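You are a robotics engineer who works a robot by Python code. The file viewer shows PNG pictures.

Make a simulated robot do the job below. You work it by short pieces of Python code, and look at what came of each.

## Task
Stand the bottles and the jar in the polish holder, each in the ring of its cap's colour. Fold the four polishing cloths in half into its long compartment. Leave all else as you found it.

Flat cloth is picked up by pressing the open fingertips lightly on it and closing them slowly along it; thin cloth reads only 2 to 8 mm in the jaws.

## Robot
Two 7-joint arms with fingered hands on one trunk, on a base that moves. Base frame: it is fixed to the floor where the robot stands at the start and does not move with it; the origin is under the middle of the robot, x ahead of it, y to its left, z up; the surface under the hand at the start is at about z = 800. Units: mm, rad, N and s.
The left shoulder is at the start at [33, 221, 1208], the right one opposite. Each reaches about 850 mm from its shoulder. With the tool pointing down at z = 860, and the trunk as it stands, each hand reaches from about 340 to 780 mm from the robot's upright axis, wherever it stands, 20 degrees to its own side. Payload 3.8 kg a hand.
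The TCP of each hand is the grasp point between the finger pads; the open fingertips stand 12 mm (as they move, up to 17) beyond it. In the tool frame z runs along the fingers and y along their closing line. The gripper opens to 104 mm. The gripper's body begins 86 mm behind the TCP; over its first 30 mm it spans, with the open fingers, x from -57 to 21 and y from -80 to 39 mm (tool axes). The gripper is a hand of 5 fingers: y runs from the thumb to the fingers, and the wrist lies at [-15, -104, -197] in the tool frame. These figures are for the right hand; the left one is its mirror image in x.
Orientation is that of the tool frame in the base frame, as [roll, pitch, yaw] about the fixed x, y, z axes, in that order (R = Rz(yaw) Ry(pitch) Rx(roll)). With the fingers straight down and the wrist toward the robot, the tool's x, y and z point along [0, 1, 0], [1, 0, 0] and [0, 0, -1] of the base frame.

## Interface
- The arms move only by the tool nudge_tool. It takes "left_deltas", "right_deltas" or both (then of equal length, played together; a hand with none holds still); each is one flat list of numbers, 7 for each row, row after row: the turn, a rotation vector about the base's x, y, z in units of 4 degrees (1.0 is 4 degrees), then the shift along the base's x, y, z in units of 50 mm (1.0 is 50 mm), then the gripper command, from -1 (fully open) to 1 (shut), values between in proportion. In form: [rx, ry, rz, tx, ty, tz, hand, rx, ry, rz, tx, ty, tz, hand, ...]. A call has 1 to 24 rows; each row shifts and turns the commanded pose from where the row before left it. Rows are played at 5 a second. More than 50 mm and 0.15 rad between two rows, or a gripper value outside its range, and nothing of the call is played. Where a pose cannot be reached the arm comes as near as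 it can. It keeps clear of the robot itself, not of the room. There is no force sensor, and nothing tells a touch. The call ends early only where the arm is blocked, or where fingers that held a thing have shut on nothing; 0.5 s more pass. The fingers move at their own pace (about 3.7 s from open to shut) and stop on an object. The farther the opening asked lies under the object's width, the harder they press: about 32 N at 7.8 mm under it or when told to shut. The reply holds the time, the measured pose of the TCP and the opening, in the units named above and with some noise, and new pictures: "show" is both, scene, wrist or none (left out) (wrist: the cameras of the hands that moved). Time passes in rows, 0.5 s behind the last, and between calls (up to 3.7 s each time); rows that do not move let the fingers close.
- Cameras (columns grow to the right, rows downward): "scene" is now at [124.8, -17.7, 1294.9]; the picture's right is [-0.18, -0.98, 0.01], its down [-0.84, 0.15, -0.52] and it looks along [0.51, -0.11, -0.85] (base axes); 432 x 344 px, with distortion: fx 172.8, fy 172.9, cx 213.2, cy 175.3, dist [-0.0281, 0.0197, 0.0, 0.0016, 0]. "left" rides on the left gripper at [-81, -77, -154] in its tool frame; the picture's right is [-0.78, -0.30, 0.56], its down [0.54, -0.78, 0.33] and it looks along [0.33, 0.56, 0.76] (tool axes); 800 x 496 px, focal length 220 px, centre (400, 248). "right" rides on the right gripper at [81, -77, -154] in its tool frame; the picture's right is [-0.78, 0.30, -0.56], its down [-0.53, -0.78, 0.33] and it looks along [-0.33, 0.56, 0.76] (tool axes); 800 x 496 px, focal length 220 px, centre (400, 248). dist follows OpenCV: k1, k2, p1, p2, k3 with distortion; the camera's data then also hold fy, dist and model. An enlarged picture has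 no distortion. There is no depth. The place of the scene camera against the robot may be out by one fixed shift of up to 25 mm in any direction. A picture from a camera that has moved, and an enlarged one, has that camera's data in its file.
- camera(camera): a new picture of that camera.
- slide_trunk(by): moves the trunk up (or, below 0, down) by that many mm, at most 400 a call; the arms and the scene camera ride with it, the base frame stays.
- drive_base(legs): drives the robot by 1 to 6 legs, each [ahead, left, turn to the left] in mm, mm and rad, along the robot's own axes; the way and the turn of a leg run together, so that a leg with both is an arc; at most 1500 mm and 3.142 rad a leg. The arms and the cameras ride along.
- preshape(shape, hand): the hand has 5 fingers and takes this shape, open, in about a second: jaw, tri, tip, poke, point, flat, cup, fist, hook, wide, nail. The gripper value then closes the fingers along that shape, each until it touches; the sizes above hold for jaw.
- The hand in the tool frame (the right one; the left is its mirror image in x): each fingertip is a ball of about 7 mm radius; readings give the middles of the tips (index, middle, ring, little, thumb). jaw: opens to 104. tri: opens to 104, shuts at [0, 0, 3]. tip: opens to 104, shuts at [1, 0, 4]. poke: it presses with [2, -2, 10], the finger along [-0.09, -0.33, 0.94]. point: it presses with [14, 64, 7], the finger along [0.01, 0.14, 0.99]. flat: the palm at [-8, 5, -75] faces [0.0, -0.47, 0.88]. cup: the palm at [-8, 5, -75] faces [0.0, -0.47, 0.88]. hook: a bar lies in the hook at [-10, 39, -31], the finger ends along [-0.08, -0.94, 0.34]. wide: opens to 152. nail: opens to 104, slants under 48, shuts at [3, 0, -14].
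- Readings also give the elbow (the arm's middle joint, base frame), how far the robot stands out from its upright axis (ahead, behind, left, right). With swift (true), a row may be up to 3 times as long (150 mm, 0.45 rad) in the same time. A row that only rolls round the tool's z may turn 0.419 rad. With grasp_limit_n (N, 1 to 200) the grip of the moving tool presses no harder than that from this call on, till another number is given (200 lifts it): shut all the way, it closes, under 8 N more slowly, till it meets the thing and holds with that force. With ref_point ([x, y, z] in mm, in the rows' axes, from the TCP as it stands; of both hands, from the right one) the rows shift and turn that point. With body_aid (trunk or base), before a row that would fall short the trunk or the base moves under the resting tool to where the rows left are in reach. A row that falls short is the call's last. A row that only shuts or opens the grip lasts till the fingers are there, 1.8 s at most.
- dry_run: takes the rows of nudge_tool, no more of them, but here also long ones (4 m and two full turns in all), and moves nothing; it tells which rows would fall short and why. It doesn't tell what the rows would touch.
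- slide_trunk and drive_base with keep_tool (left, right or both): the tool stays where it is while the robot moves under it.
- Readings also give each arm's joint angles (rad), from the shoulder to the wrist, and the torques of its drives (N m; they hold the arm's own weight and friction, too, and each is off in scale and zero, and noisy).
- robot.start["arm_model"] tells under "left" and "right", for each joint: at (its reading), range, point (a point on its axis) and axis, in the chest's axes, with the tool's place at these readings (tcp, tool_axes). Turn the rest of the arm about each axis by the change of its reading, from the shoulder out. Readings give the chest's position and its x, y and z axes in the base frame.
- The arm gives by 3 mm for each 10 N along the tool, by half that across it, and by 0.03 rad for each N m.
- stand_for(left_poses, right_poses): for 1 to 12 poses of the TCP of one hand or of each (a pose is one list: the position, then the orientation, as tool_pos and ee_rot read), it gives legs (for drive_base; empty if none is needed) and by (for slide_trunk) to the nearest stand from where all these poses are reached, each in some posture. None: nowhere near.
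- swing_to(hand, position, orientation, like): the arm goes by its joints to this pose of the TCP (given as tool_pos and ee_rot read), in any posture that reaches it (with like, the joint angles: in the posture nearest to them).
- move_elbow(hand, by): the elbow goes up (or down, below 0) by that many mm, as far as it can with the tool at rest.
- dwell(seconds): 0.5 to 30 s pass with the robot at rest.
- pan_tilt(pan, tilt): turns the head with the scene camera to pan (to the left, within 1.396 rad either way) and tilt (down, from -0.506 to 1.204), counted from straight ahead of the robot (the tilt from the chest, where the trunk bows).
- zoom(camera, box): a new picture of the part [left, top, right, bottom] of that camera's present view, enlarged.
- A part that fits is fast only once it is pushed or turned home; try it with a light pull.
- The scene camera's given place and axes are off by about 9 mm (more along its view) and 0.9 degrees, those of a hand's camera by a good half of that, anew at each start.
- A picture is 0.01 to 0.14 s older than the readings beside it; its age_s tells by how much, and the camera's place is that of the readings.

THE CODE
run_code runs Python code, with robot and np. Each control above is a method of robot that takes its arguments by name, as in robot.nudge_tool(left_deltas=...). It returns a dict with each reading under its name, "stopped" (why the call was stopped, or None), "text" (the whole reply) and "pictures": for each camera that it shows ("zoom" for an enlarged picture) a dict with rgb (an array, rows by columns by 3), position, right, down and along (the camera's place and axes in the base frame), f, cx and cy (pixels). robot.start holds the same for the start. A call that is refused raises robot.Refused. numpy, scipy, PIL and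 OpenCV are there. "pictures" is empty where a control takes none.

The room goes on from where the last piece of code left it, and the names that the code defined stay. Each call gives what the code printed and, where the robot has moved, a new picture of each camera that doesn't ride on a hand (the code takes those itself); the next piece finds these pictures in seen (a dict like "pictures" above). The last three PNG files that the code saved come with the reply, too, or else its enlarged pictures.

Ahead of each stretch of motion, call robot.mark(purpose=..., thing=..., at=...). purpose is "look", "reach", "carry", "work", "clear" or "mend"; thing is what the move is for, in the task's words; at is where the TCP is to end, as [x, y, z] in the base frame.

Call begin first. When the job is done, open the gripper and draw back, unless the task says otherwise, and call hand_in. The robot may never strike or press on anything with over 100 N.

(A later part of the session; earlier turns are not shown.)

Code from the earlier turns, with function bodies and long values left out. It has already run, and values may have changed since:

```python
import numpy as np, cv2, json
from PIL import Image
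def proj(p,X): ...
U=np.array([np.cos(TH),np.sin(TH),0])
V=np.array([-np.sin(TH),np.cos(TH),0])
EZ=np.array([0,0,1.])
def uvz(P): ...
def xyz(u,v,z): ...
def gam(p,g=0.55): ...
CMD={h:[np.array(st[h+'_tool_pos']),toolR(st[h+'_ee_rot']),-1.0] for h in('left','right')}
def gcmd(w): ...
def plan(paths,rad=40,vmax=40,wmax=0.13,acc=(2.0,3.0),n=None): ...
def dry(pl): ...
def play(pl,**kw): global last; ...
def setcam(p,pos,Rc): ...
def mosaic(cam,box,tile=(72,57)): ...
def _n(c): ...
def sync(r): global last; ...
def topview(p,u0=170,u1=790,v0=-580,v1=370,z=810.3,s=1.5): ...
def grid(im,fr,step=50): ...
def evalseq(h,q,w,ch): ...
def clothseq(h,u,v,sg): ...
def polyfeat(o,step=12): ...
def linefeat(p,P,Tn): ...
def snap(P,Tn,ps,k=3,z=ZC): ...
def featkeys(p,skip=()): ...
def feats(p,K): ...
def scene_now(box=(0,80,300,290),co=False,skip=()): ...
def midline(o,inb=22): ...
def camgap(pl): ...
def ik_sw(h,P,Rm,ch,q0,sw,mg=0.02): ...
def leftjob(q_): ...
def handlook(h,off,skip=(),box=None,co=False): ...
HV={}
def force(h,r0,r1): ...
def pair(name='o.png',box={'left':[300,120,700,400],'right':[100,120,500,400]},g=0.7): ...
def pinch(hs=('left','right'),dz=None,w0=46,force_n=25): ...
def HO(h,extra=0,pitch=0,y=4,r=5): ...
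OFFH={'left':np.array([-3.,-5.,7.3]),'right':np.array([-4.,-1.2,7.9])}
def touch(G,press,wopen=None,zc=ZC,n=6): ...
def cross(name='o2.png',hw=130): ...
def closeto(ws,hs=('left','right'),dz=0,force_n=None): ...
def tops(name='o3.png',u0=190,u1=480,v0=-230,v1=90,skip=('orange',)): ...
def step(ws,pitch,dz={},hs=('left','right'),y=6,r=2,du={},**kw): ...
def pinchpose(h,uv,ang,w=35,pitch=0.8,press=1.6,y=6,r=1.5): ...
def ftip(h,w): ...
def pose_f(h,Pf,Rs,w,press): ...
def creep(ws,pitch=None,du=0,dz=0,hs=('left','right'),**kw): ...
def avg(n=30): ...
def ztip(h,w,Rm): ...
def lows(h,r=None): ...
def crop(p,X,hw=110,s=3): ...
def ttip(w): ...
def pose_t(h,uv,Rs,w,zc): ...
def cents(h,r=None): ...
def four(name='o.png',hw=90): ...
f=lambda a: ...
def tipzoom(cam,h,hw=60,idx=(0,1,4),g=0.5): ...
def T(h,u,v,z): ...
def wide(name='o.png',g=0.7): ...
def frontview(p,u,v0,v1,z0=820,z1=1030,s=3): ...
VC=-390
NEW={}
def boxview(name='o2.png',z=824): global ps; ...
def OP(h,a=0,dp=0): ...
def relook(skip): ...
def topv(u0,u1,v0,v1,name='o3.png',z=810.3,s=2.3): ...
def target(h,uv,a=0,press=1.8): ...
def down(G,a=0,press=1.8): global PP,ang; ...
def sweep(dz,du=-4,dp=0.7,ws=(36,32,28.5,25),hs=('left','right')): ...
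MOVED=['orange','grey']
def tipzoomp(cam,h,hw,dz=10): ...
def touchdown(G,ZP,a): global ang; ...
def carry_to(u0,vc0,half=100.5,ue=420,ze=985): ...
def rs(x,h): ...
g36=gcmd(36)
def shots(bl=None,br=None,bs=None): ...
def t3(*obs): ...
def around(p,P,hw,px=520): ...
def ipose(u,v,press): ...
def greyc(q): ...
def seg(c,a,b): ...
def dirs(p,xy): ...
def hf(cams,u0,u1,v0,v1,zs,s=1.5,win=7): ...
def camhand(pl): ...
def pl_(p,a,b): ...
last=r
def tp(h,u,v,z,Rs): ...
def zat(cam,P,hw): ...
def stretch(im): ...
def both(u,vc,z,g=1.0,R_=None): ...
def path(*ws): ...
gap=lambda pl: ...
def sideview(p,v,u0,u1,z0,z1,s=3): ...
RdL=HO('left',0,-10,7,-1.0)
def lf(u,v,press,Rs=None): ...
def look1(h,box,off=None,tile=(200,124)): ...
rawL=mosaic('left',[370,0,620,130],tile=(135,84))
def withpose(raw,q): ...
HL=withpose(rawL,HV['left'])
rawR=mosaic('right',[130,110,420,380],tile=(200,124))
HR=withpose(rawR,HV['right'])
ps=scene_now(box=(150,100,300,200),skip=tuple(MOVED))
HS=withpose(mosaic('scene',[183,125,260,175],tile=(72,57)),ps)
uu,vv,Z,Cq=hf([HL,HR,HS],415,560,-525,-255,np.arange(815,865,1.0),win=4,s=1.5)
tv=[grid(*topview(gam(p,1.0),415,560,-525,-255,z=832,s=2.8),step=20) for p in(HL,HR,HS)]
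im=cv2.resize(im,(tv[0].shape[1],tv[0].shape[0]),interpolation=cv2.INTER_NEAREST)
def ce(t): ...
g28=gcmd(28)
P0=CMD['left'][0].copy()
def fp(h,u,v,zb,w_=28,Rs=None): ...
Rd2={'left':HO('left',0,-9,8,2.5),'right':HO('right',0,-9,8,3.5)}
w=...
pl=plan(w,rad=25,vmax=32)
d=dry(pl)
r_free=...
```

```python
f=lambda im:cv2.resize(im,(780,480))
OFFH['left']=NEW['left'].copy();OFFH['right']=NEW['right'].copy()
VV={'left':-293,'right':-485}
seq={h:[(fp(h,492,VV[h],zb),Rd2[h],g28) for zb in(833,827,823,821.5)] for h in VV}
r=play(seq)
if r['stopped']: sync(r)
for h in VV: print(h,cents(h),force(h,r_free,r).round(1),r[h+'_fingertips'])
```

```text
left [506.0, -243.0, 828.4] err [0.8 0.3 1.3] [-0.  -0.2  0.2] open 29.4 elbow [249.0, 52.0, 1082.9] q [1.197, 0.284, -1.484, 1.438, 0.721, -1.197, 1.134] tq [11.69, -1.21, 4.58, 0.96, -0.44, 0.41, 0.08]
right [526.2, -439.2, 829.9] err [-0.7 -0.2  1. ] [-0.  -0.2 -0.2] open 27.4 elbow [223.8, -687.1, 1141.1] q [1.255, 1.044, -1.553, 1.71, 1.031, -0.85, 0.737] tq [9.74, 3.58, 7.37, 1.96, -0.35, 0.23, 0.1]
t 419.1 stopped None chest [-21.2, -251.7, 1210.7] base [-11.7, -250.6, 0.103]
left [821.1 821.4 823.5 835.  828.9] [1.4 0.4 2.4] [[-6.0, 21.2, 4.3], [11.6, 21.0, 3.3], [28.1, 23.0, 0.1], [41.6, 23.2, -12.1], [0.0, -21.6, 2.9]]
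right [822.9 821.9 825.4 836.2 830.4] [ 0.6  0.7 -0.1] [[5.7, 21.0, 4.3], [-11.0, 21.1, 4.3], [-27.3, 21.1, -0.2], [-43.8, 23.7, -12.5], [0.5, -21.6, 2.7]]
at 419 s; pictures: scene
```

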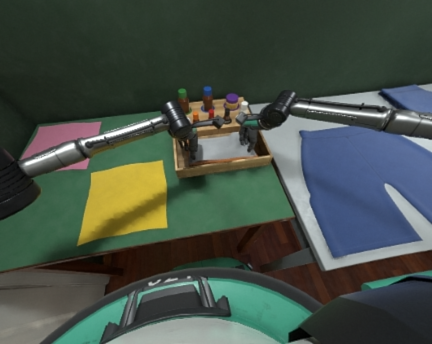

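```python
ZB={'left':821.3,'right':819.6}
seq={h:[(fp(h,492-17*k,VV[h],ZB[h]),Rd2[h],g28) for k in(0,0,0.12,0.35,0.62,0.86,1,1)] for h in VV}
r=play(seq)
if r['stopped']: sync(r)
for h in VV: print(h,cents(h),force(h,r_free,r).round(1))
relook(tuple(MOVED));boxview(z=828)
```

```text
left [490.2, -244.7, 828.5] err [2.  0.3 1.6] [-0.1 -0.4  0.1] open 28.0 elbow [246.9, 60.0, 1084.1] q [1.201, 0.312, -1.508, 1.513, 0.707, -1.216, 1.187] tq [10.39, -0.56, 4.04, 1.42, -0.21, 0.09, 0.09]
right [509.1, -441.2, 828.3] err [-0.8 -0.5  1.3] [ 0.  -0.3 -0.2] open 28.0 elbow [214.3, -696.1, 1142.1] q [1.237, 1.087, -1.553, 1.782, 0.991, -0.852, 0.778] tq [8.51, 3.13, 6.63, 1.6, 0.02, 0.03, 0.01]
t 421.0 stopped None chest [-21.0, -251.8, 1210.1] base [-11.7, -250.6, 0.103]
left [821.2 821.  823.7 835.1 829. ] [ 3.1 -0.5  3. ]
right [821.4 820.4 823.9 834.7 828.8] [1.8 0.5 1.5]
reg [1.  0.5 0.2] [ 0.04  0.21 -0.19] n 203 inl 202 med 0.29
true-told [-5.9 -0.2  9.2] [ 0.04  0.21 -0.19]
left tcp [ 457.4 -292.1  837.7] tips [[476.8, -301.0, 830.5], [479.6, -284.2, 830.3], [487.5, -253.7, 844.4], [435.8, -289.2, 838.1]]
reg [ 0.2  0.6 -0. ] [-0.31  0.12  0.36] n 172 inl 172 med 0.17
true-told [-8.7  3.1  7.5] [-0.31  0.12  0.36]
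right tcp [ 454.1 -485.8  835.8] tips [[473.3, -477.2, 828.8], [475.5, -493.7, 827.8], [484.8, -526.5, 842.0], [432.5, -488.1, 836.4]]
reg [ 0.2  0.3 -0.3] [-0.02 -0.01 -0.03] n 212 inl 210 med 0.27
at 421 s; pictures: scene, o2.png
```

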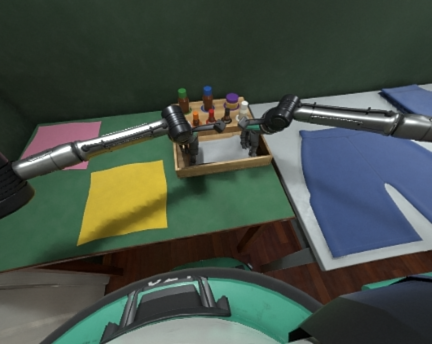

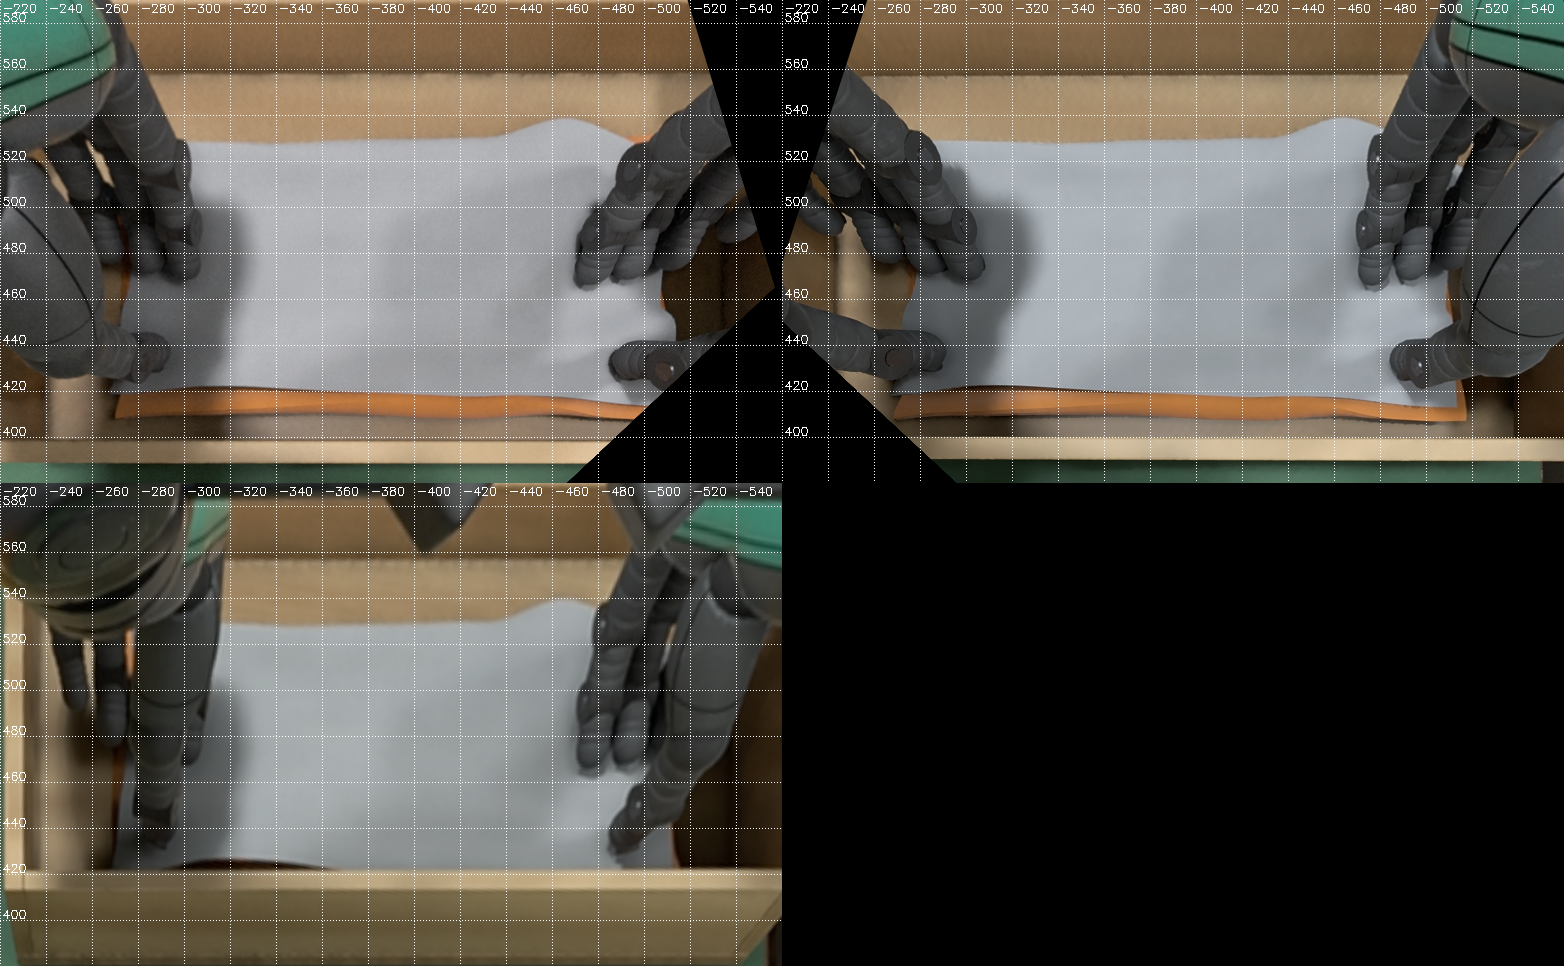

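```python
OFFH['left']=np.array([-6.5,-0.4,9.2]);OFFH['right']=np.array([-9,3.0,7.4])
Rd3={'left':HO('left',0,-6,8,2.5),'right':HO('right',0,-6,8,3.5)}
w={h:[(CMD[h][0]+[0,0,26],Rd2[h],g28),(fp(h,537,VV[h],858,Rs=Rd3[h]),Rd3[h],g28)] for h in VV}
pl=plan(w,rad=12,vmax=18);d=dry(pl);print(d,camgap(pl))
robot.mark(purpose="reach",thing="grey polishing cloth",at=[float(x) for x in w['right'][-1][0]-[0,0,30]])
r=play(pl);r_free=r
relook(tuple(MOVED))
HL=withpose(mosaic('left',[380,60,690,390],tile=(160,100)),HV['left']);HR=withpose(mosaic('right',[110,60,420,390],tile=(160,100)),HV['right'])
ps=scene_now(box=(150,100,300,200),skip=tuple(MOVED));HS=withpose(mosaic('scene',[183,125,260,175],tile=(72,57)),ps)
Q=[around(p,xyz(515,v,830),42) for v in(-293,-488) for p in(HL,HR,HS)]
I=[gam(q,0.9)['rgb'] for q in Q];Image.fromarray(np.vstack([np.hstack(I[:3]),np.hstack(I[3:])])).save('o1.png')
```

```text
every row is in reach
left fingertips at the last pose, as now bent (base frame): [[570.0, -246.0, 855.0], [571.0, -229.0, 855.0], [573.0, -212.0, 858.0], [576.0, -197.0, 870.0], [529.0, -238.0, 861.0]]
right fingertips at the last pose, as now bent (base frame): [[589.0, -424.0, 858.0], [593.0, -440.0, 857.0], [597.0, -456.0, 860.0], [604.0, -472.0, 871.0], [549.0, -440.0, 863.0]] [61, 61, 61, 62, 62, 63, 63, 63]
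left [550.2, -238.7, 862.7] err [0.7 0.3 0.2] [-0.1  0.1  0.1] open 28.6 elbow [259.9, 41.9, 1100.1] q [1.26, 0.246, -1.44, 1.33, 0.757, -1.173, 1.049] tq [13.26, -1.42, 5.18, 0.7, -0.93, 0.58, 0.13]
right [570.2, -435.1, 864.4] err [-1.1 -0.5  0.1] [ 0.1 -0.  -0. ] open 27.8 elbow [241.0, -674.9, 1148.1] q [1.325, 0.984, -1.527, 1.604, 1.108, -0.859, 0.653] tq [11.22, 3.36, 8.38, 1.38, -0.19, 0.36, 0.03]
t 423.2 stopped None chest [-20.6, -251.8, 1210.3] base [-11.7, -250.6, 0.103]
reg [ 0.1 -0.2 -0.2] [ 0.01  0.2  -0.07] n 220 inl 216 med 0.31
true-told [-6.9 -0.6  8.8] [ 0.01  0.2  -0.07]
left tcp [ 516.7 -292.4  871.5] tips [[536.3, -301.4, 865.3], [539.1, -284.6, 865.0], [546.4, -254.0, 879.2], [495.1, -289.5, 870.9]]
reg [-0.3  0.  -0.9] [-0.35  0.05  0.45] n 234 inl 233 med 0.17
true-told [-9.   2.6  6.7] [-0.35  0.05  0.45]
right tcp [ 515.2 -486.3  871.1] tips [[534.6, -477.6, 865.0], [537.0, -494.1, 864.0], [545.7, -527.0, 878.4], [493.6, -488.7, 870.7]]
reg [-0.1 -0.9  0.3] [0.11 0.01 0.02] n 189 inl 189 med 0.25
at 423 s; pictures: scene, o1.png
```

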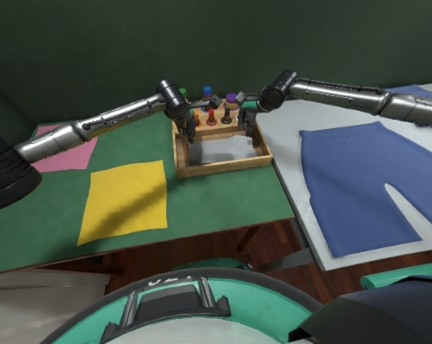

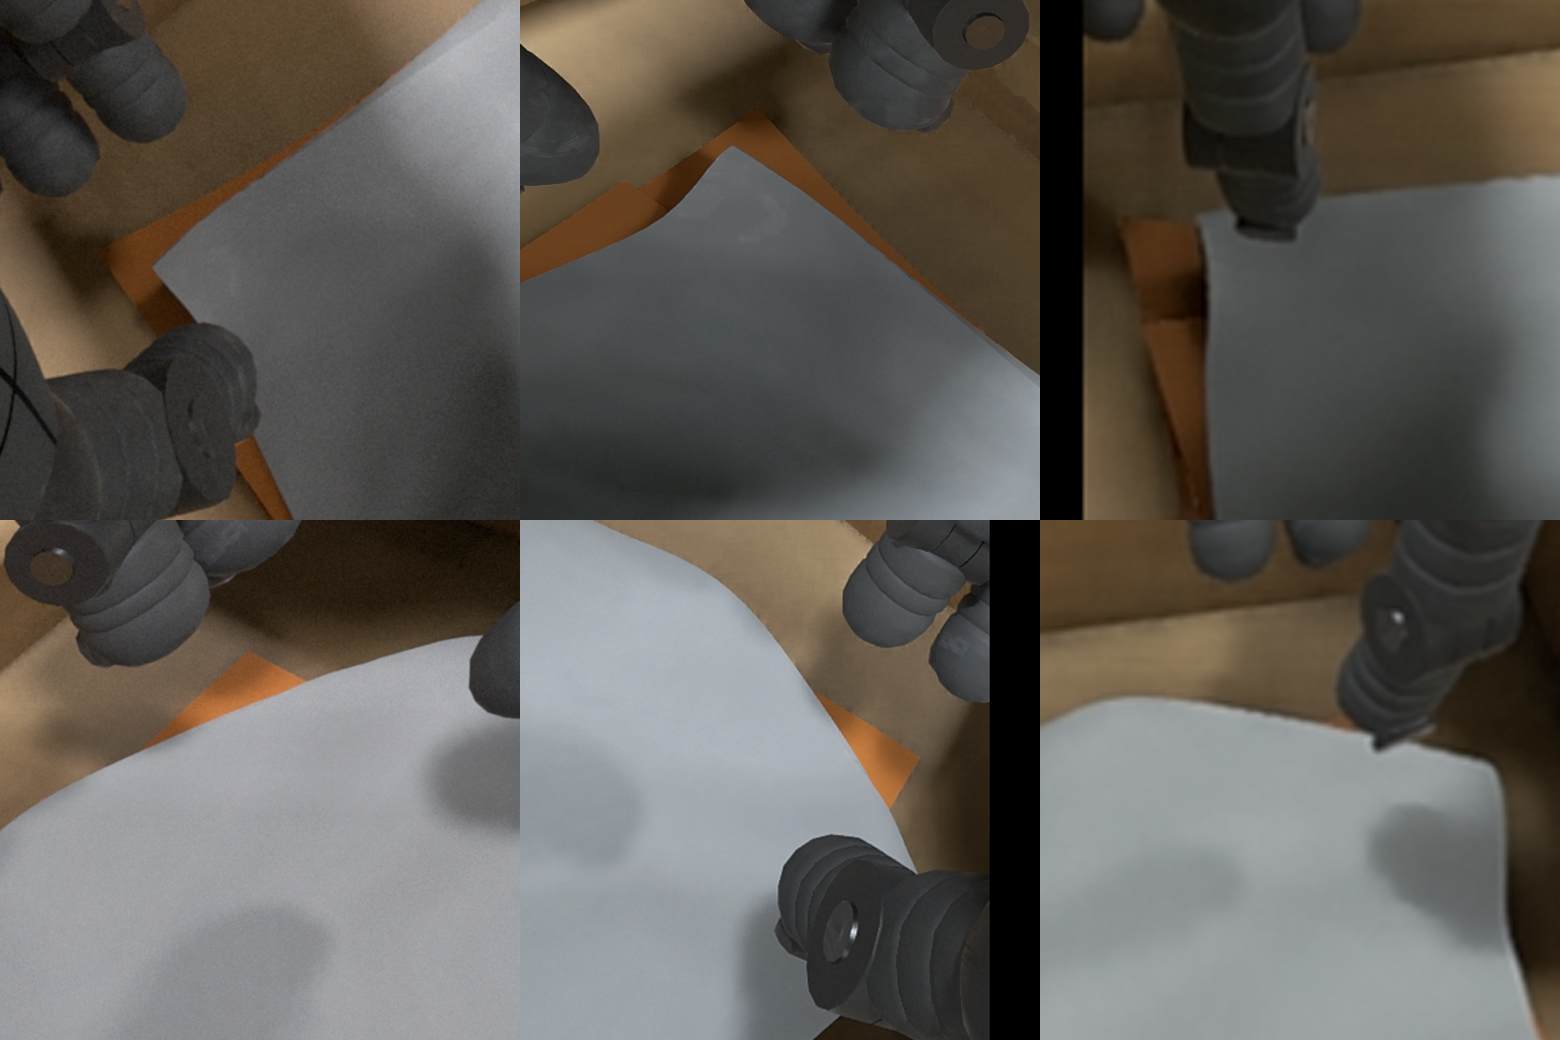

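```python
print('greyL',t3((Q[0],153,267),(Q[1],213,146),(Q[2],160,216)))
print('orL under',t3((Q[0],102,253),(Q[1],239,111),(Q[2],78,217)));print('orL top',t3((Q[1],105,181),(Q[2],99,321)))
print('orR',t3((Q[3],251,133),(Q[4],399,238)))
def silh(p,v,z,u0=490,u1=556):
    us=np.arange(u0,u1,0.25);X=us[:,None]*U+v*V+z*EZ;uv=proj(p,X).astype(np.float32)
    c=cv2.remap(p['rgb'],uv[None,:,0],uv[None,:,1],cv2.INTER_LINEAR)[0].astype(float);g=(c[:,0]-c[:,2])/(c[:,0]+c[:,2]+1)>0.1
    return float(us[np.argmax(g)]) if g.any() else None
for v in(-285,-295,-305,-470,-480,-490,-500,-510):
    print(v,{n:[silh(p,v,z) for z in(825,835,845)] for n,p in(('L',HL),('R',HR),('S',HS))})
for (v0,v1,vs) in((-320,-265,(-282,-292,-302,-312)),(-525,-455,(-470,-480,-490,-500,-510))):
    uu,vv,Z,Cq=hf([HL,HR,HS],470,540,v0,v1,np.arange(818,856,0.5),win=3.5,s=2)
    for v in vs:
        j=np.argmin(abs(vv[0]-v));print(v,[ '%d%s'%(Z[np.argmin(abs(uu[:,0]-u)),j],'' if Cq[np.argmin(abs(uu[:,0]-u)),j]>0.7 else '?') for u in range(485,536,7)])
```

```text
greyL (array([ 523.6, -278. ,  834.2]), [0.2, 0.3, 0.3])
orL under (array([ 536.6, -265.2,  821.5]), [0.9, 0.4, 0.8])
orL top (array([ 513. , -266.1,  822.3]), [0.4, 0.4])
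orR (array([ 537.4, -512. ,  819.1]), [0.1, 0.1])
-285 {'L': [528.0, 524.25, 520.5], 'R': [528.75, 524.5, 490.0], 'S': [528.0, 518.75, 509.25]}
-295 {'L': [528.0, 524.5, 521.0], 'R': [528.75, 525.0, 520.75], 'S': [None, None, None]}
-305 {'L': [527.5, 524.25, 520.75], 'R': [528.25, 524.5, 520.75], 'S': [532.75, 523.25, 513.5]}
-470 {'L': [537.5, 532.75, 527.25], 'R': [537.75, 532.75, 527.75], 'S': [542.5, 531.75, 520.75]}
-480 {'L': [535.5, 529.75, 523.5], 'R': [535.0, 530.0, 524.75], 'S': [539.5, 528.0, 516.75]}
-490 {'L': [532.0, 526.0, 519.5], 'R': [531.5, 526.5, 521.0], 'S': [535.0, 523.5, 511.25]}
-500 {'L': [528.25, 521.75, 514.75], 'R': [527.75, 522.25, 517.0], 'S': [529.5, 534.0, 529.5]}
-510 {'L': [524.25, 516.5, 508.5], 'R': [524.0, 517.75, 511.5], 'S': [550.0, 513.5, 501.5]}
-282 ['825', '823', '826?', '828?', '829', '824', '818?', '827?']
-292 ['839?', '834', '820?', '818', '831?', '824?', '818', '823?']
-302 ['826?', '818?', '826', '823', '822', '834', '832?', '829?']
-312 ['822', '818', '818?', '828?', '825?', '833', '833', '833']
-470 ['834', '835', '834', '832', '827', '833', '832', '833']
-480 ['832?', '833', '840', '839?', '839', '833', '831', '830']
-490 ['828', '828', '834', '833?', '831?', '830', '829', '829']
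-500 ['818', '818?', '818?', '818?', '818?', '826?', '820', '821?']
-510 ['823?', '823?', '822?', '842?', '818?', '818?', '818', '818?']
at 423 s; pictures: none, as the robot has not moved
```

```python
Q=[around(p,xyz(545,v,880),48) for v in(-305,-475) for p in(HV['left'],HV['right'])]
I=[gam(q,0.6)['rgb'] for q in Q];Image.fromarray(np.vstack([np.hstack(I[:2]),np.hstack(I[2:])])).save('o1.png')
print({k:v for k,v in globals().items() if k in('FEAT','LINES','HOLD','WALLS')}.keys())
```

```text
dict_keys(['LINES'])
at 423 s; pictures: o1.png
```

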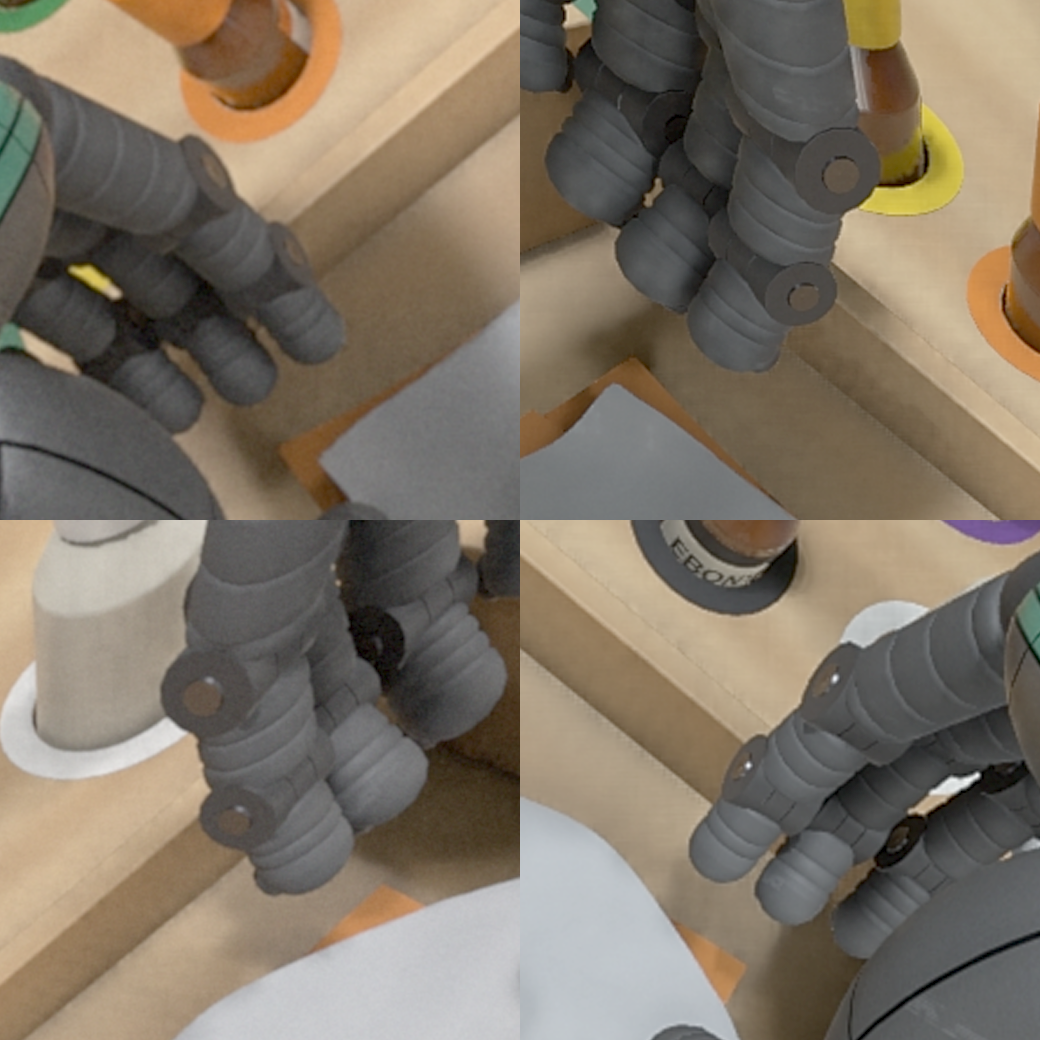

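```python
print('L PIP',t3((Q[0],210,167),(Q[1],320,175)),'DIP',t3((Q[0],295,250),(Q[1],283,297)),'tip',t3((Q[0],308,328),(Q[1],213,330)))
print('R PIP',t3((Q[2],203,176),(Q[3],306,165)),'DIP',t3((Q[2],232,302),(Q[3],222,250)),'tip',t3((Q[2],305,328),(Q[3],207,325)))
# far wall: upper inner edge, seen by both cameras at the left hand
for nm,a,b in(('top inner',((300,218),(520,62)),((335,275),(520,440))),('foot',((420,205),(520,122)),((300,372),(470,515)))):
    n1,c1=pl_(Q[0],*a);n2,c2=pl_(Q[1],*b)
    print(nm,[uvz(np.linalg.solve(np.array([n1,n2,V]),[c1,c2,v])).round(1) for v in(-320,-340)])
Image.fromarray(np.hstack([grid(*topview(p,500,620,-540,-240,z=850,s=2.5),step=10) for p in(HV['left'],HS)])).save('o1.png')
```

```text
L PIP (array([ 553. , -312.7,  900.6]), [0.2, 0.2]) DIP (array([ 542.9, -311.3,  878.4]), [0.1, 0.1]) tip (array([ 535.1, -301.4,  865.4]), [0.1, 0.1])
R PIP (array([ 551.6, -466.3,  901.8]), [0.2, 0.2]) DIP (array([ 543.4, -468.7,  877.1]), [0.2, 0.2]) tip (array([ 533.8, -476.3,  868.4]), [0.2, 0.2])
top inner [array([ 506.2, -320. ,  949.4]), array([ 497.5, -340. ,  961.3])]
foot [array([ 542.7, -320. ,  860.7]), array([ 551.8, -340. ,  843.3])]
at 423 s; pictures: o1.png
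```

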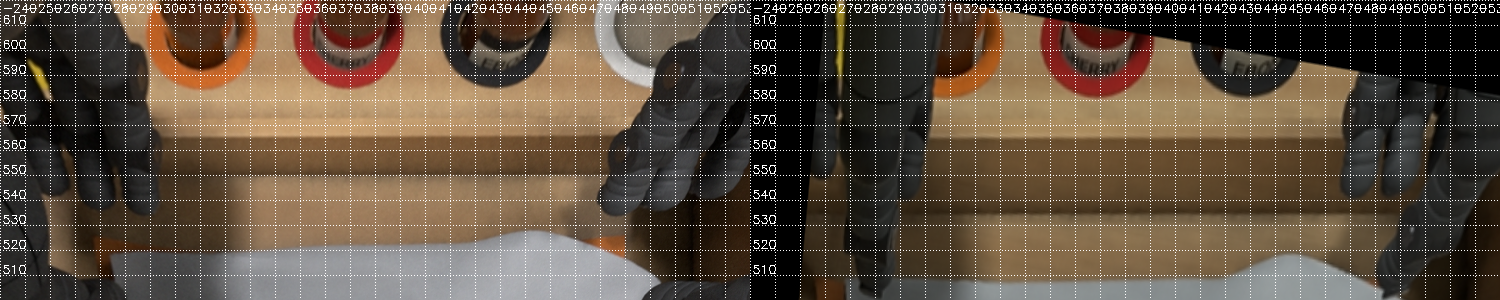

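```python
OFFH['left']=np.array([-6.9,-0.5,9.0]);OFFH['right']=np.array([-9,2.8,7.2])
Rg={'left':HO('left',0,-5,8,2.5),'right':HO('right',0,-3,-2,8)}
def fc(h,u,v,cent,Rs,w_=28):
    P=xyz(u,v,0)-OFFH[h]-Rs@ftip(h,w_);P[2]=cent-(ztip(h,w_,Rs)[:2]+7).min();return P
PG={'left':fc('left',535.5,-293,821.0,Rg['left']),'right':fc('right',540.5,-483,820.4,Rg['right'])}
w={h:[(PG[h]+[0,0,24],Rg[h],g28),(PG[h]+[0,0,3],Rg[h],g28)] for h in VV}
pl=plan(w,rad=6,vmax=10,wmax=0.07);d=dry(pl);print(d,camgap(pl));print([uvz(PG[h]+OFFH[h]).round(1) for h in PG])
if 'every row' in d and min(camgap(pl))>=50:
    r=play(pl);r_free=r
    if r['stopped']: sync(r)
    for h in VV: print(h,cents(h))
    relook(tuple(MOVED));four('o1.png',hw=70)
```

```text
every row is in reach
left fingertips at the last pose, as now bent (base frame): [[569.0, -246.0, 824.0], [570.0, -229.0, 823.0], [572.0, -212.0, 827.0], [574.0, -197.0, 838.0], [528.0, -238.0, 829.0]]
right fingertips at the last pose, as now bent (base frame): [[594.0, -421.0, 825.0], [595.0, -438.0, 823.0], [596.0, -454.0, 825.0], [600.0, -472.0, 834.0], [551.0, -430.0, 828.0]] [63, 62, 62, 61, 61, 61, 61, 61]
[array([ 514.8, -292.4,  836.3]), array([ 519.8, -480.4,  834. ])]
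left [548.2, -239.1, 830.0] err [-0.1 -0.  -0.3] [-0.1  0.2  0. ] open 28.4 elbow [256.0, 39.1, 1089.0] q [1.222, 0.236, -1.485, 1.293, 0.709, -1.1, 1.084] tq [13.37, -0.79, 5.14, 1.46, -0.87, 0.5, 0.16]
right [573.0, -428.8, 829.9] err [-1.2  0.1  0.1] [ 0.2 -0.1  0.1] open 27.6 elbow [236.1, -673.0, 1130.1] q [1.22, 0.969, -1.515, 1.599, 0.909, -0.771, 0.965] tq [10.75, 3.44, 7.76, 2.52, -0.45, 0.4, 0.1]
t 425.3 stopped None chest [-21.0, -251.8, 1210.9] base [-11.7, -250.6, 0.103]
left [824.  823.8 826.5 838.  829.2]
right [825.5 823.1 825.3 834.9 828.3]
reg [ 0.2 -0.4  0.4] [ 0.07  0.17 -0.06] n 196 inl 196 med 0.24
true-told [-7.1 -0.7  9.4] [ 0.07  0.17 -0.06]
left tcp [ 514.5 -292.6  839.4] tips [[534.2, -301.6, 833.4], [537.0, -284.9, 833.2], [544.1, -254.3, 847.4], [492.9, -289.8, 838.4]]
reg [-0.3  0.6 -0.4] [-0.33  0.1   0.39] n 221 inl 221 med 0.18
true-told [-9.2  2.9  7. ] [-0.33  0.1   0.39]
right tcp [ 518.5 -480.1  836.9] tips [[539.5, -474.5, 832.4], [538.9, -491.0, 830.0], [540.9, -526.0, 841.8], [496.8, -478.4, 835.4]]
at 425 s; pictures: scene, o1.png
```

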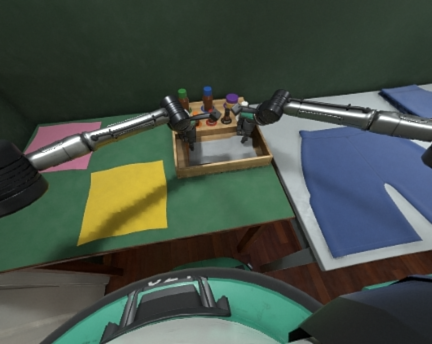

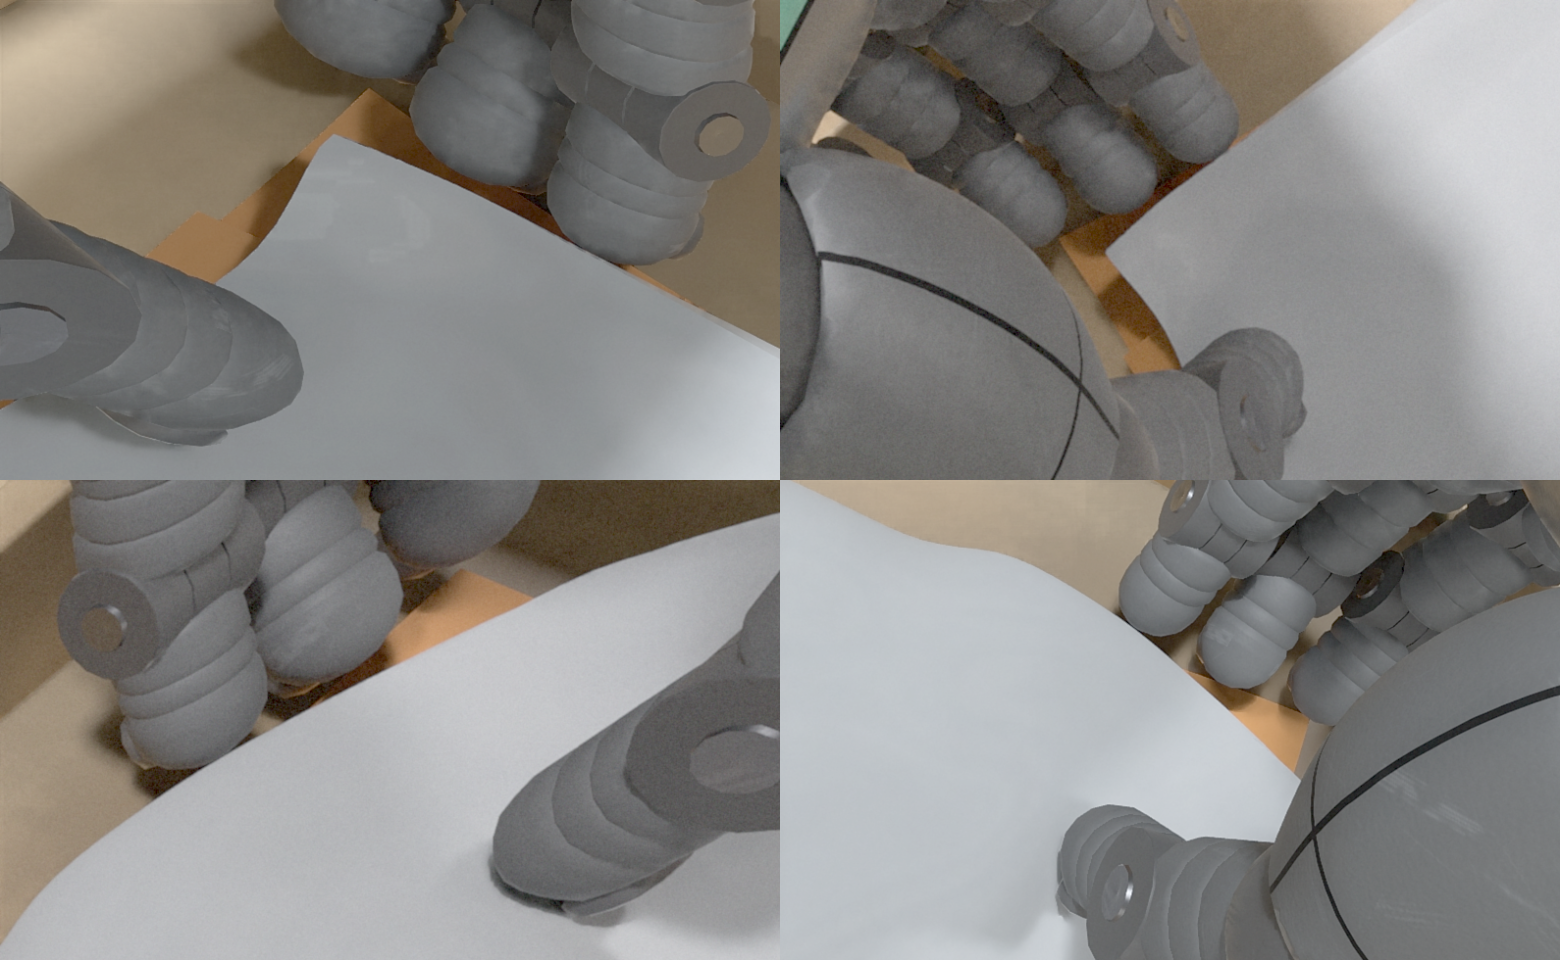

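```python
g14=gcmd(14)
seq={h:[(PG[h]+[0,0,1],Rg[h],g28),(PG[h],Rg[h],g28),(PG[h],Rg[h],g28),(PG[h],Rg[h],gcmd(21)),(PG[h],Rg[h],g14),(PG[h],Rg[h],g14)] for h in VV}
robot.mark(purpose="reach",thing="grey polishing cloth",at=[float(x) for x in PG['right']])
r=play(seq,grasp_limit_n=7)
if r['stopped']: sync(r)
for h in VV: print(h,cents(h),force(h,r_free,r).round(1),r[h+'_fingertips'])
four('o1.png',hw=70)
```

```text
left [549.0, -239.2, 827.4] err [ 0.7 -0.1  0.1] [-0.2  0.2  0.1] open 14.2 elbow [255.9, 38.0, 1087.8] q [1.218, 0.232, -1.485, 1.286, 0.705, -1.094, 1.082] tq [13.15, -1.58, 5.36, 1.52, -0.85, 0.5, 0.09]
right [573.7, -428.6, 827.4] err [-0.5  0.3  0.6] [ 0.2 -0.   0.1] open 12.4 elbow [237.0, -672.0, 1129.0] q [1.216, 0.965, -1.515, 1.59, 0.909, -0.766, 0.963] tq [10.71, 3.34, 7.86, 1.99, -0.35, 0.3, 0.04]
t 427.8 stopped None chest [-20.8, -251.8, 1210.9] base [-11.7, -250.6, 0.103]
left [822.6 821.1 825.  835.8 826.6] [ 0.5  0.2 -0.3] [[-6.4, 13.5, 3.8], [11.2, 13.8, 4.5], [27.1, 15.0, -0.2], [43.1, 17.5, -12.1], [0.1, -14.6, 2.2]]
right [825.  821.8 822.7 832.3 827. ] [ 0.3  0.4 -0.1] [[5.8, 10.8, 2.8], [-10.6, 13.1, 3.5], [-26.8, 8.6, 0.5], [-43.5, 11.3, -11.8], [0.9, -7.4, 0.9]]
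at 428 s; pictures: scene, o1.png
```

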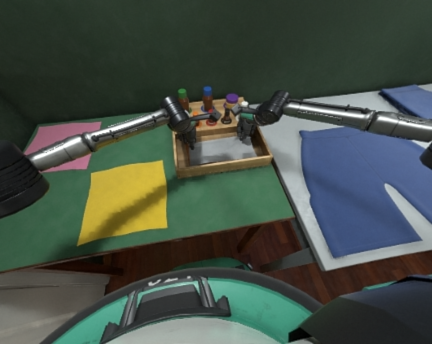

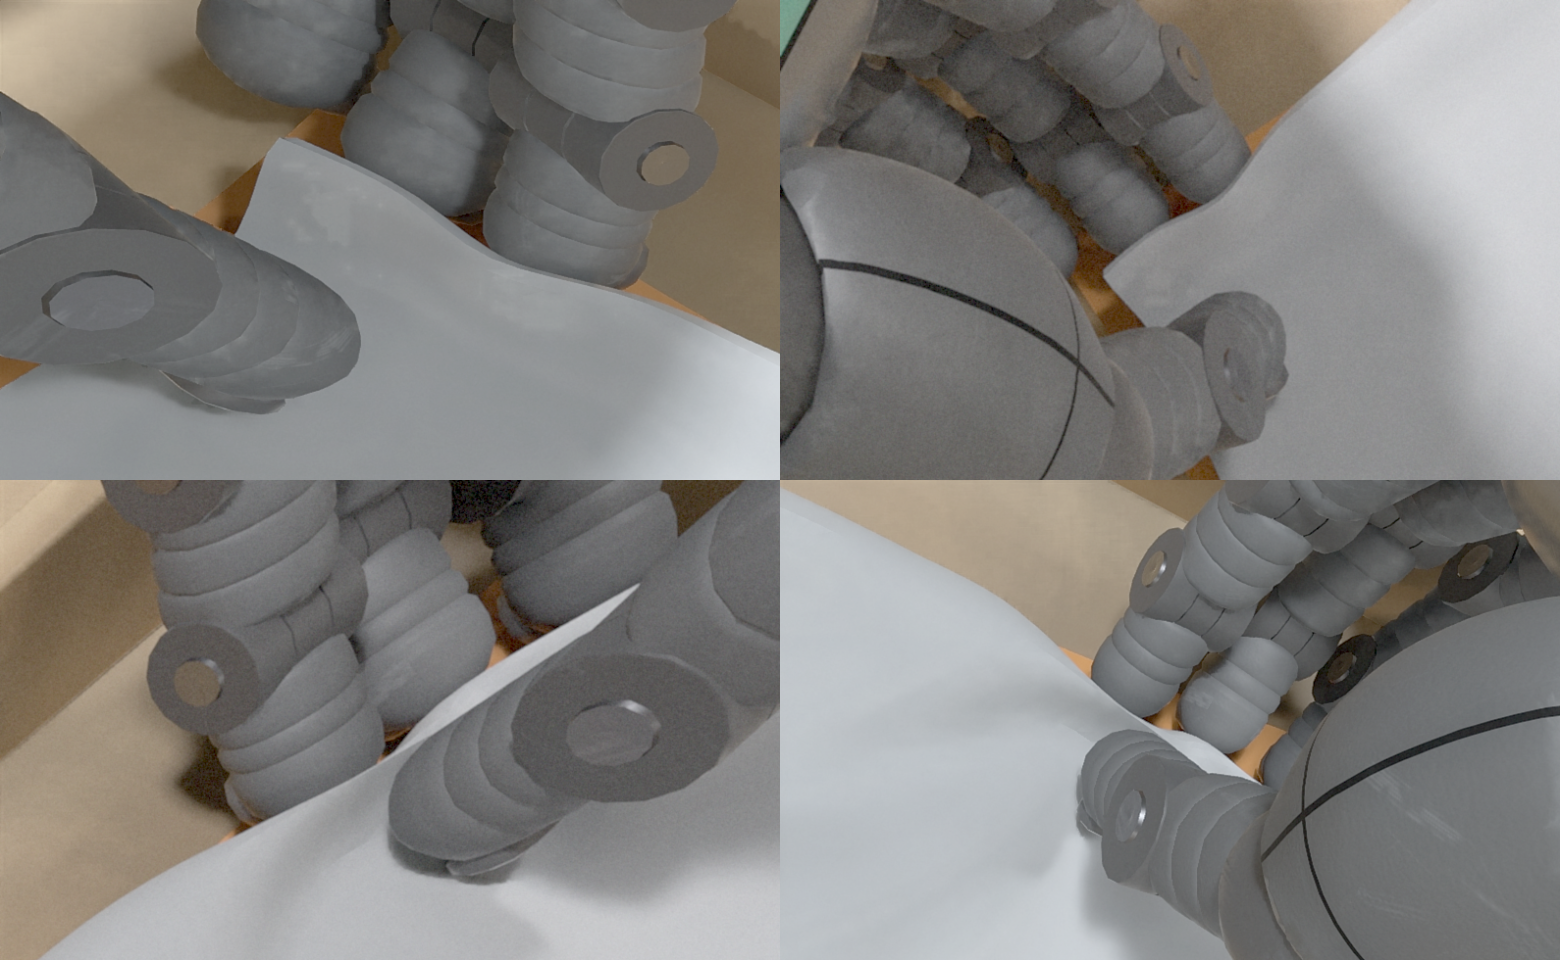

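```python
seq={h:[(PG[h],Rg[h],1.0)]*2 for h in VV}
r=play(seq,grasp_limit_n=8)
def tipgap(h,r=None):
    t=np.array((r or last)[h+'_fingertips']);return (np.linalg.norm(t[:2]-t[4],axis=1)-14).round(1)
for h in VV: print(h,tipgap(h),r[h+'_fingertips'])
seq={h:[(PG[h]+[0,0,k]-U*0.35*k,Rg[h],1.0) for k in(0.7,1.8,3.5,6.5,10.5,15,19,22)] for h in VV}
robot.mark(purpose="mend",thing="grey polishing cloth",at=[float(x) for x in seq['right'][-1][0]])
r=play(seq)
if r['stopped']: sync(r)
for h in VV: print(h,tipgap(h),r[h+'_fingertips'])
four('o1.png',hw=90)
```

```text
left [549.1, -239.2, 827.9] err [ 0.8 -0.1  0.6] [-0.2  0.2  0.1] open 0.0 elbow [255.9, 38.0, 1087.8] q [1.218, 0.232, -1.485, 1.286, 0.705, -1.094, 1.082] tq [12.55, -1.44, 4.91, 1.06, -0.66, 0.33, 0.13]
right [573.6, -428.5, 827.4] err [-0.6  0.4  0.6] [ 0.2 -0.   0.1] open 9.6 elbow [237.0, -672.0, 1129.0] q [1.215, 0.963, -1.515, 1.59, 0.909, -0.766, 0.963] tq [10.69, 3.95, 7.68, 1.59, -0.4, 0.23, 0.02]
t 429.7 stopped None chest [-20.9, -251.8, 1210.9] base [-11.7, -250.6, 0.103]
left [-0.1  1.3] [[-6.0, 4.4, 6.3], [11.5, 2.0, 4.4], [27.7, 0.4, -0.2], [42.0, 2.6, -11.1], [-0.1, -7.9, 3.5]]
right [-0.2  4.3] [[5.6, 7.4, 3.0], [-10.4, 10.0, 3.1], [-26.7, 5.6, -0.1], [-41.9, 7.6, -11.6], [-0.1, -5.0, 1.3]]
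left [542.1, -239.8, 849.1] err [ 1.4  0.1 -0.2] [-0.1  0.2  0.1] open 0.0 elbow [256.0, 46.1, 1095.0] q [1.237, 0.26, -1.466, 1.363, 0.716, -1.15, 1.094] tq [13.2, -1.98, 5.77, 0.67, -0.93, 0.27, -0.02]
right [566.6, -429.5, 849.2] err [0.1 0.1 0.4] [0.2 0.1 0.1] open 9.4 elbow [231.8, -679.9, 1141.0] q [1.262, 1.007, -1.529, 1.662, 0.929, -0.801, 0.977] tq [10.75, 2.92, 8.14, 1.03, -0.39, 0.24, 0.01]
t 431.7 stopped None chest [-20.9, -251.9, 1211.3] base [-11.7, -250.6, 0.103]
left [-0.1  1.3] [[-6.0, 4.4, 6.3], [11.5, 2.0, 4.4], [27.7, 0.4, -0.2], [42.0, 2.6, -11.1], [-0.1, -7.9, 3.5]]
right [-0.2  4.3] [[5.6, 7.4, 3.0], [-10.4, 10.0, 3.1], [-26.7, 5.6, -0.1], [-41.9, 7.6, -11.6], [-0.1, -5.0, 1.3]]
at 432 s; pictures: scene, o1.png
```

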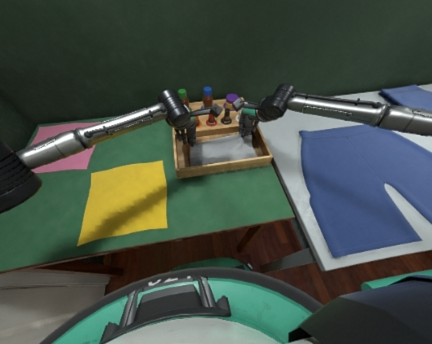

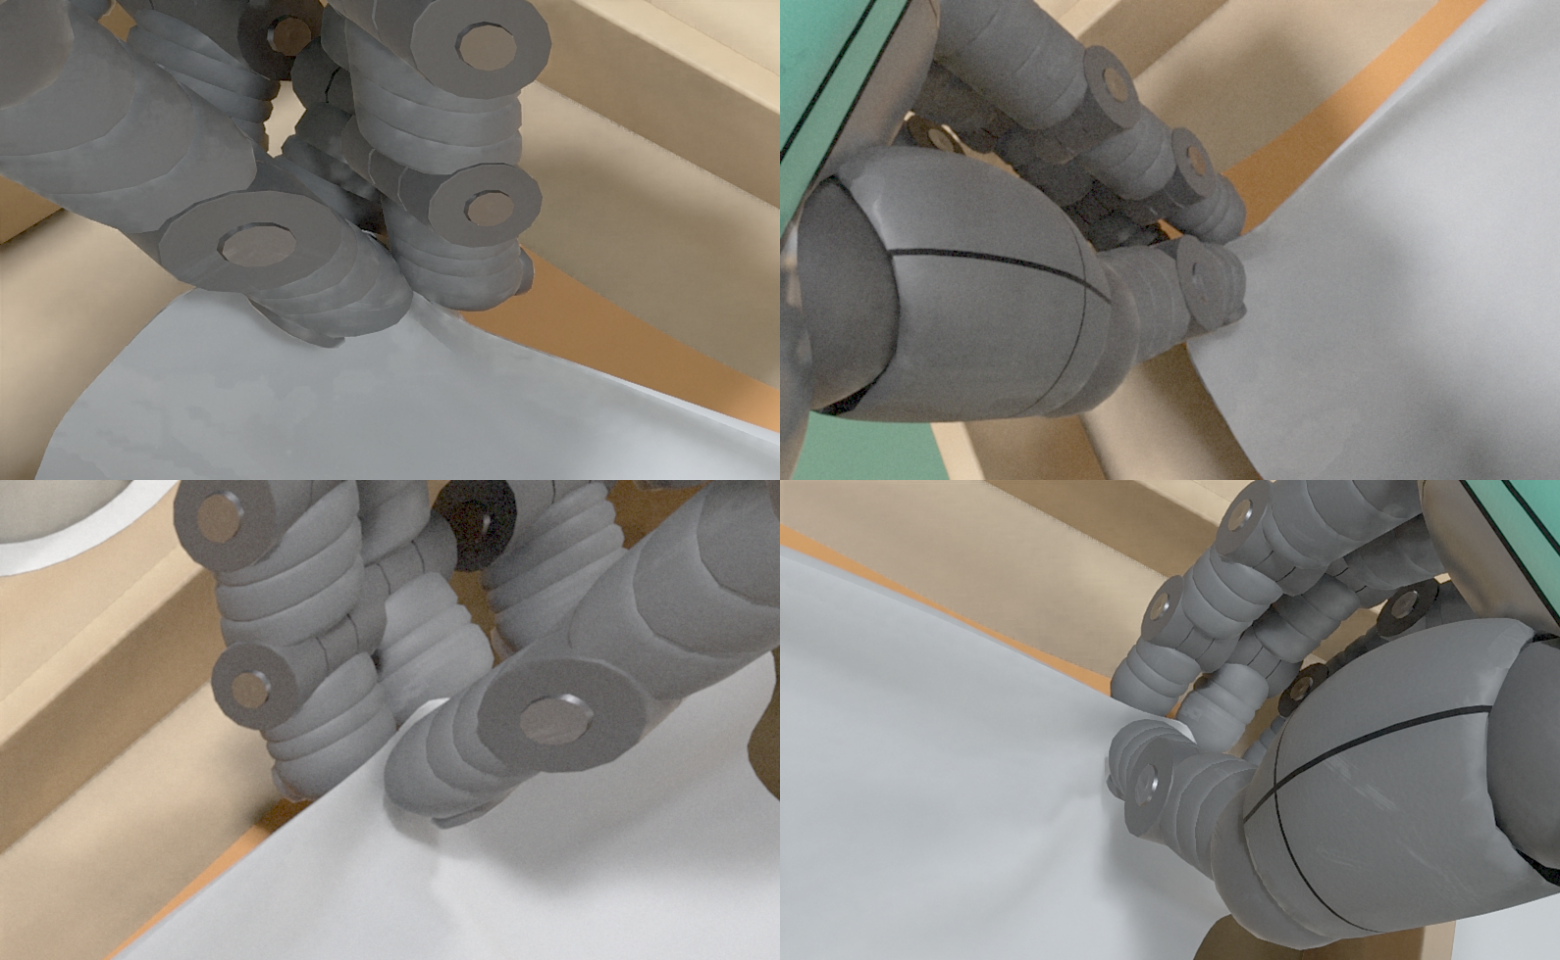

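```python
RH={'left':HO('left',0,0,8,2.5),'right':HO('right',0,0,-1,8)}
vt={h:float(uvz(CMD[h][0]+OFFH[h]+CMD[h][1]@[0,0,4])[1]) for h in VV};print(vt)
DV={'left':vt['left']-VC-2.0,'right':vt['right']-VC+2.0}
w=path(both(492,VC,890),both(462,VC,945),both(440,VC,992))
pl=plan(w,rad=20,vmax=12);d=dry(pl);print(d,camgap(pl),gap(pl))
if 'every row' in d and min(camgap(pl))>=50:
    r=play(pl)
    if r['stopped']: sync(r)
    for h in VV: print(h,tipgap(h),r[h+'_fingertips'])
    relook(tuple(MOVED))
    ps=scene_now(box=(120,60,330,230),skip=tuple(MOVED))
    Q=[around(p,xyz(440,VC,890),165) for p in(HV['left'],HV['right'],ps)]
    Image.fromarray(np.hstack([gam(q,0.8)['rgb'] for q in Q])).save('o1.png')
    Image.fromarray(np.hstack([frontview(p,440,-540,-240,z0=820,z1=1020,s=1.7) for p in(HV['left'],HV['right'],ps)])).save('o2.png')
```

```text
{'left': -292.5631230002748, 'right': -479.7945884069272}
every row is in reach
left fingertips at the last pose, as now bent (base frame): [[478.0, -254.0, 981.0], [477.0, -237.0, 982.0], [476.0, -220.0, 985.0], [478.0, -206.0, 996.0], [467.0, -248.0, 982.0]]
right fingertips at the last pose, as now bent (base frame): [[502.0, -429.0, 986.0], [505.0, -444.0, 984.0], [502.0, -461.0, 984.0], [506.0, -477.0, 994.0], [488.0, -435.0, 987.0]] [61, 61, 61, 61, 61, 61, 60, 60, 60, 60, 60, 60, 60, 60, 60, 60] [190, 189, 188, 187, 187, 186, 186, 186, 186, 186, 186, 186, 186, 186, 186, 186]
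left [475.0, -247.7, 986.9] err [ 0.9  0.8 -0.1] [-0.  -0.1  0.1] open 0.0 elbow [258.1, 86.0, 1139.0] q [1.388, 0.398, -1.372, 1.847, 0.756, -1.482, 1.262] tq [11.7, -1.15, 6.08, -0.48, -1.07, 0.39, 0.12]
right [494.0, -435.3, 989.0] err [-0.5 -0.5  0.2] [0.3 0.1 0.1] open 9.4 elbow [172.0, -729.9, 1187.0] q [1.395, 1.306, -1.368, 2.129, 1.054, -1.058, 1.0] tq [8.31, 2.28, 7.99, 0.75, -0.49, 0.31, 0.07]
t 435.4 stopped None chest [-20.7, -251.9, 1210.5] base [-11.7, -250.6, 0.103]
left [-0.1  1.3] [[-6.0, 4.4, 6.3], [11.5, 2.0, 4.4], [27.7, 0.4, -0.2], [42.3, 1.3, -11.8], [-0.1, -7.9, 3.5]]
right [-0.2  4.3] [[5.6, 7.4, 3.0], [-10.4, 10.0, 3.1], [-26.7, 5.6, -0.1], [-41.9, 7.6, -11.6], [-0.1, -5.0, 1.3]]
reg [ 1.6 -0.2 -1. ] [ 0.09  0.31 -0.  ] n 280 inl 270 med 0.43
true-told [-6.1 -0.5  7.7] [ 0.09  0.31 -0.  ]
left tcp [ 441.7 -293.8  994.6] tips [[445.2, -300.6, 988.6], [445.3, -282.9, 989.7], [448.9, -251.6, 1004.5], [433.9, -292.9, 991.1]]
reg [ 0.7  0.7 -3. ] [-0.39 -0.02  0.34] n 320 inl 315 med 0.25
true-told [-7.9  2.9  4.6] [-0.39 -0.02  0.34]
right tcp [ 440.5 -478.8  993.6] tips [[448.0, -473.0, 991.4], [450.3, -488.8, 989.0], [447.4, -522.1, 999.0], [435.5, -478.6, 992.3]]
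reg [0.6 0.6 0.6] [-0.06  0.06 -0.01] n 180 inl 180 med 0.25
at 437 s; pictures: scene, o1.png, o2.png
```

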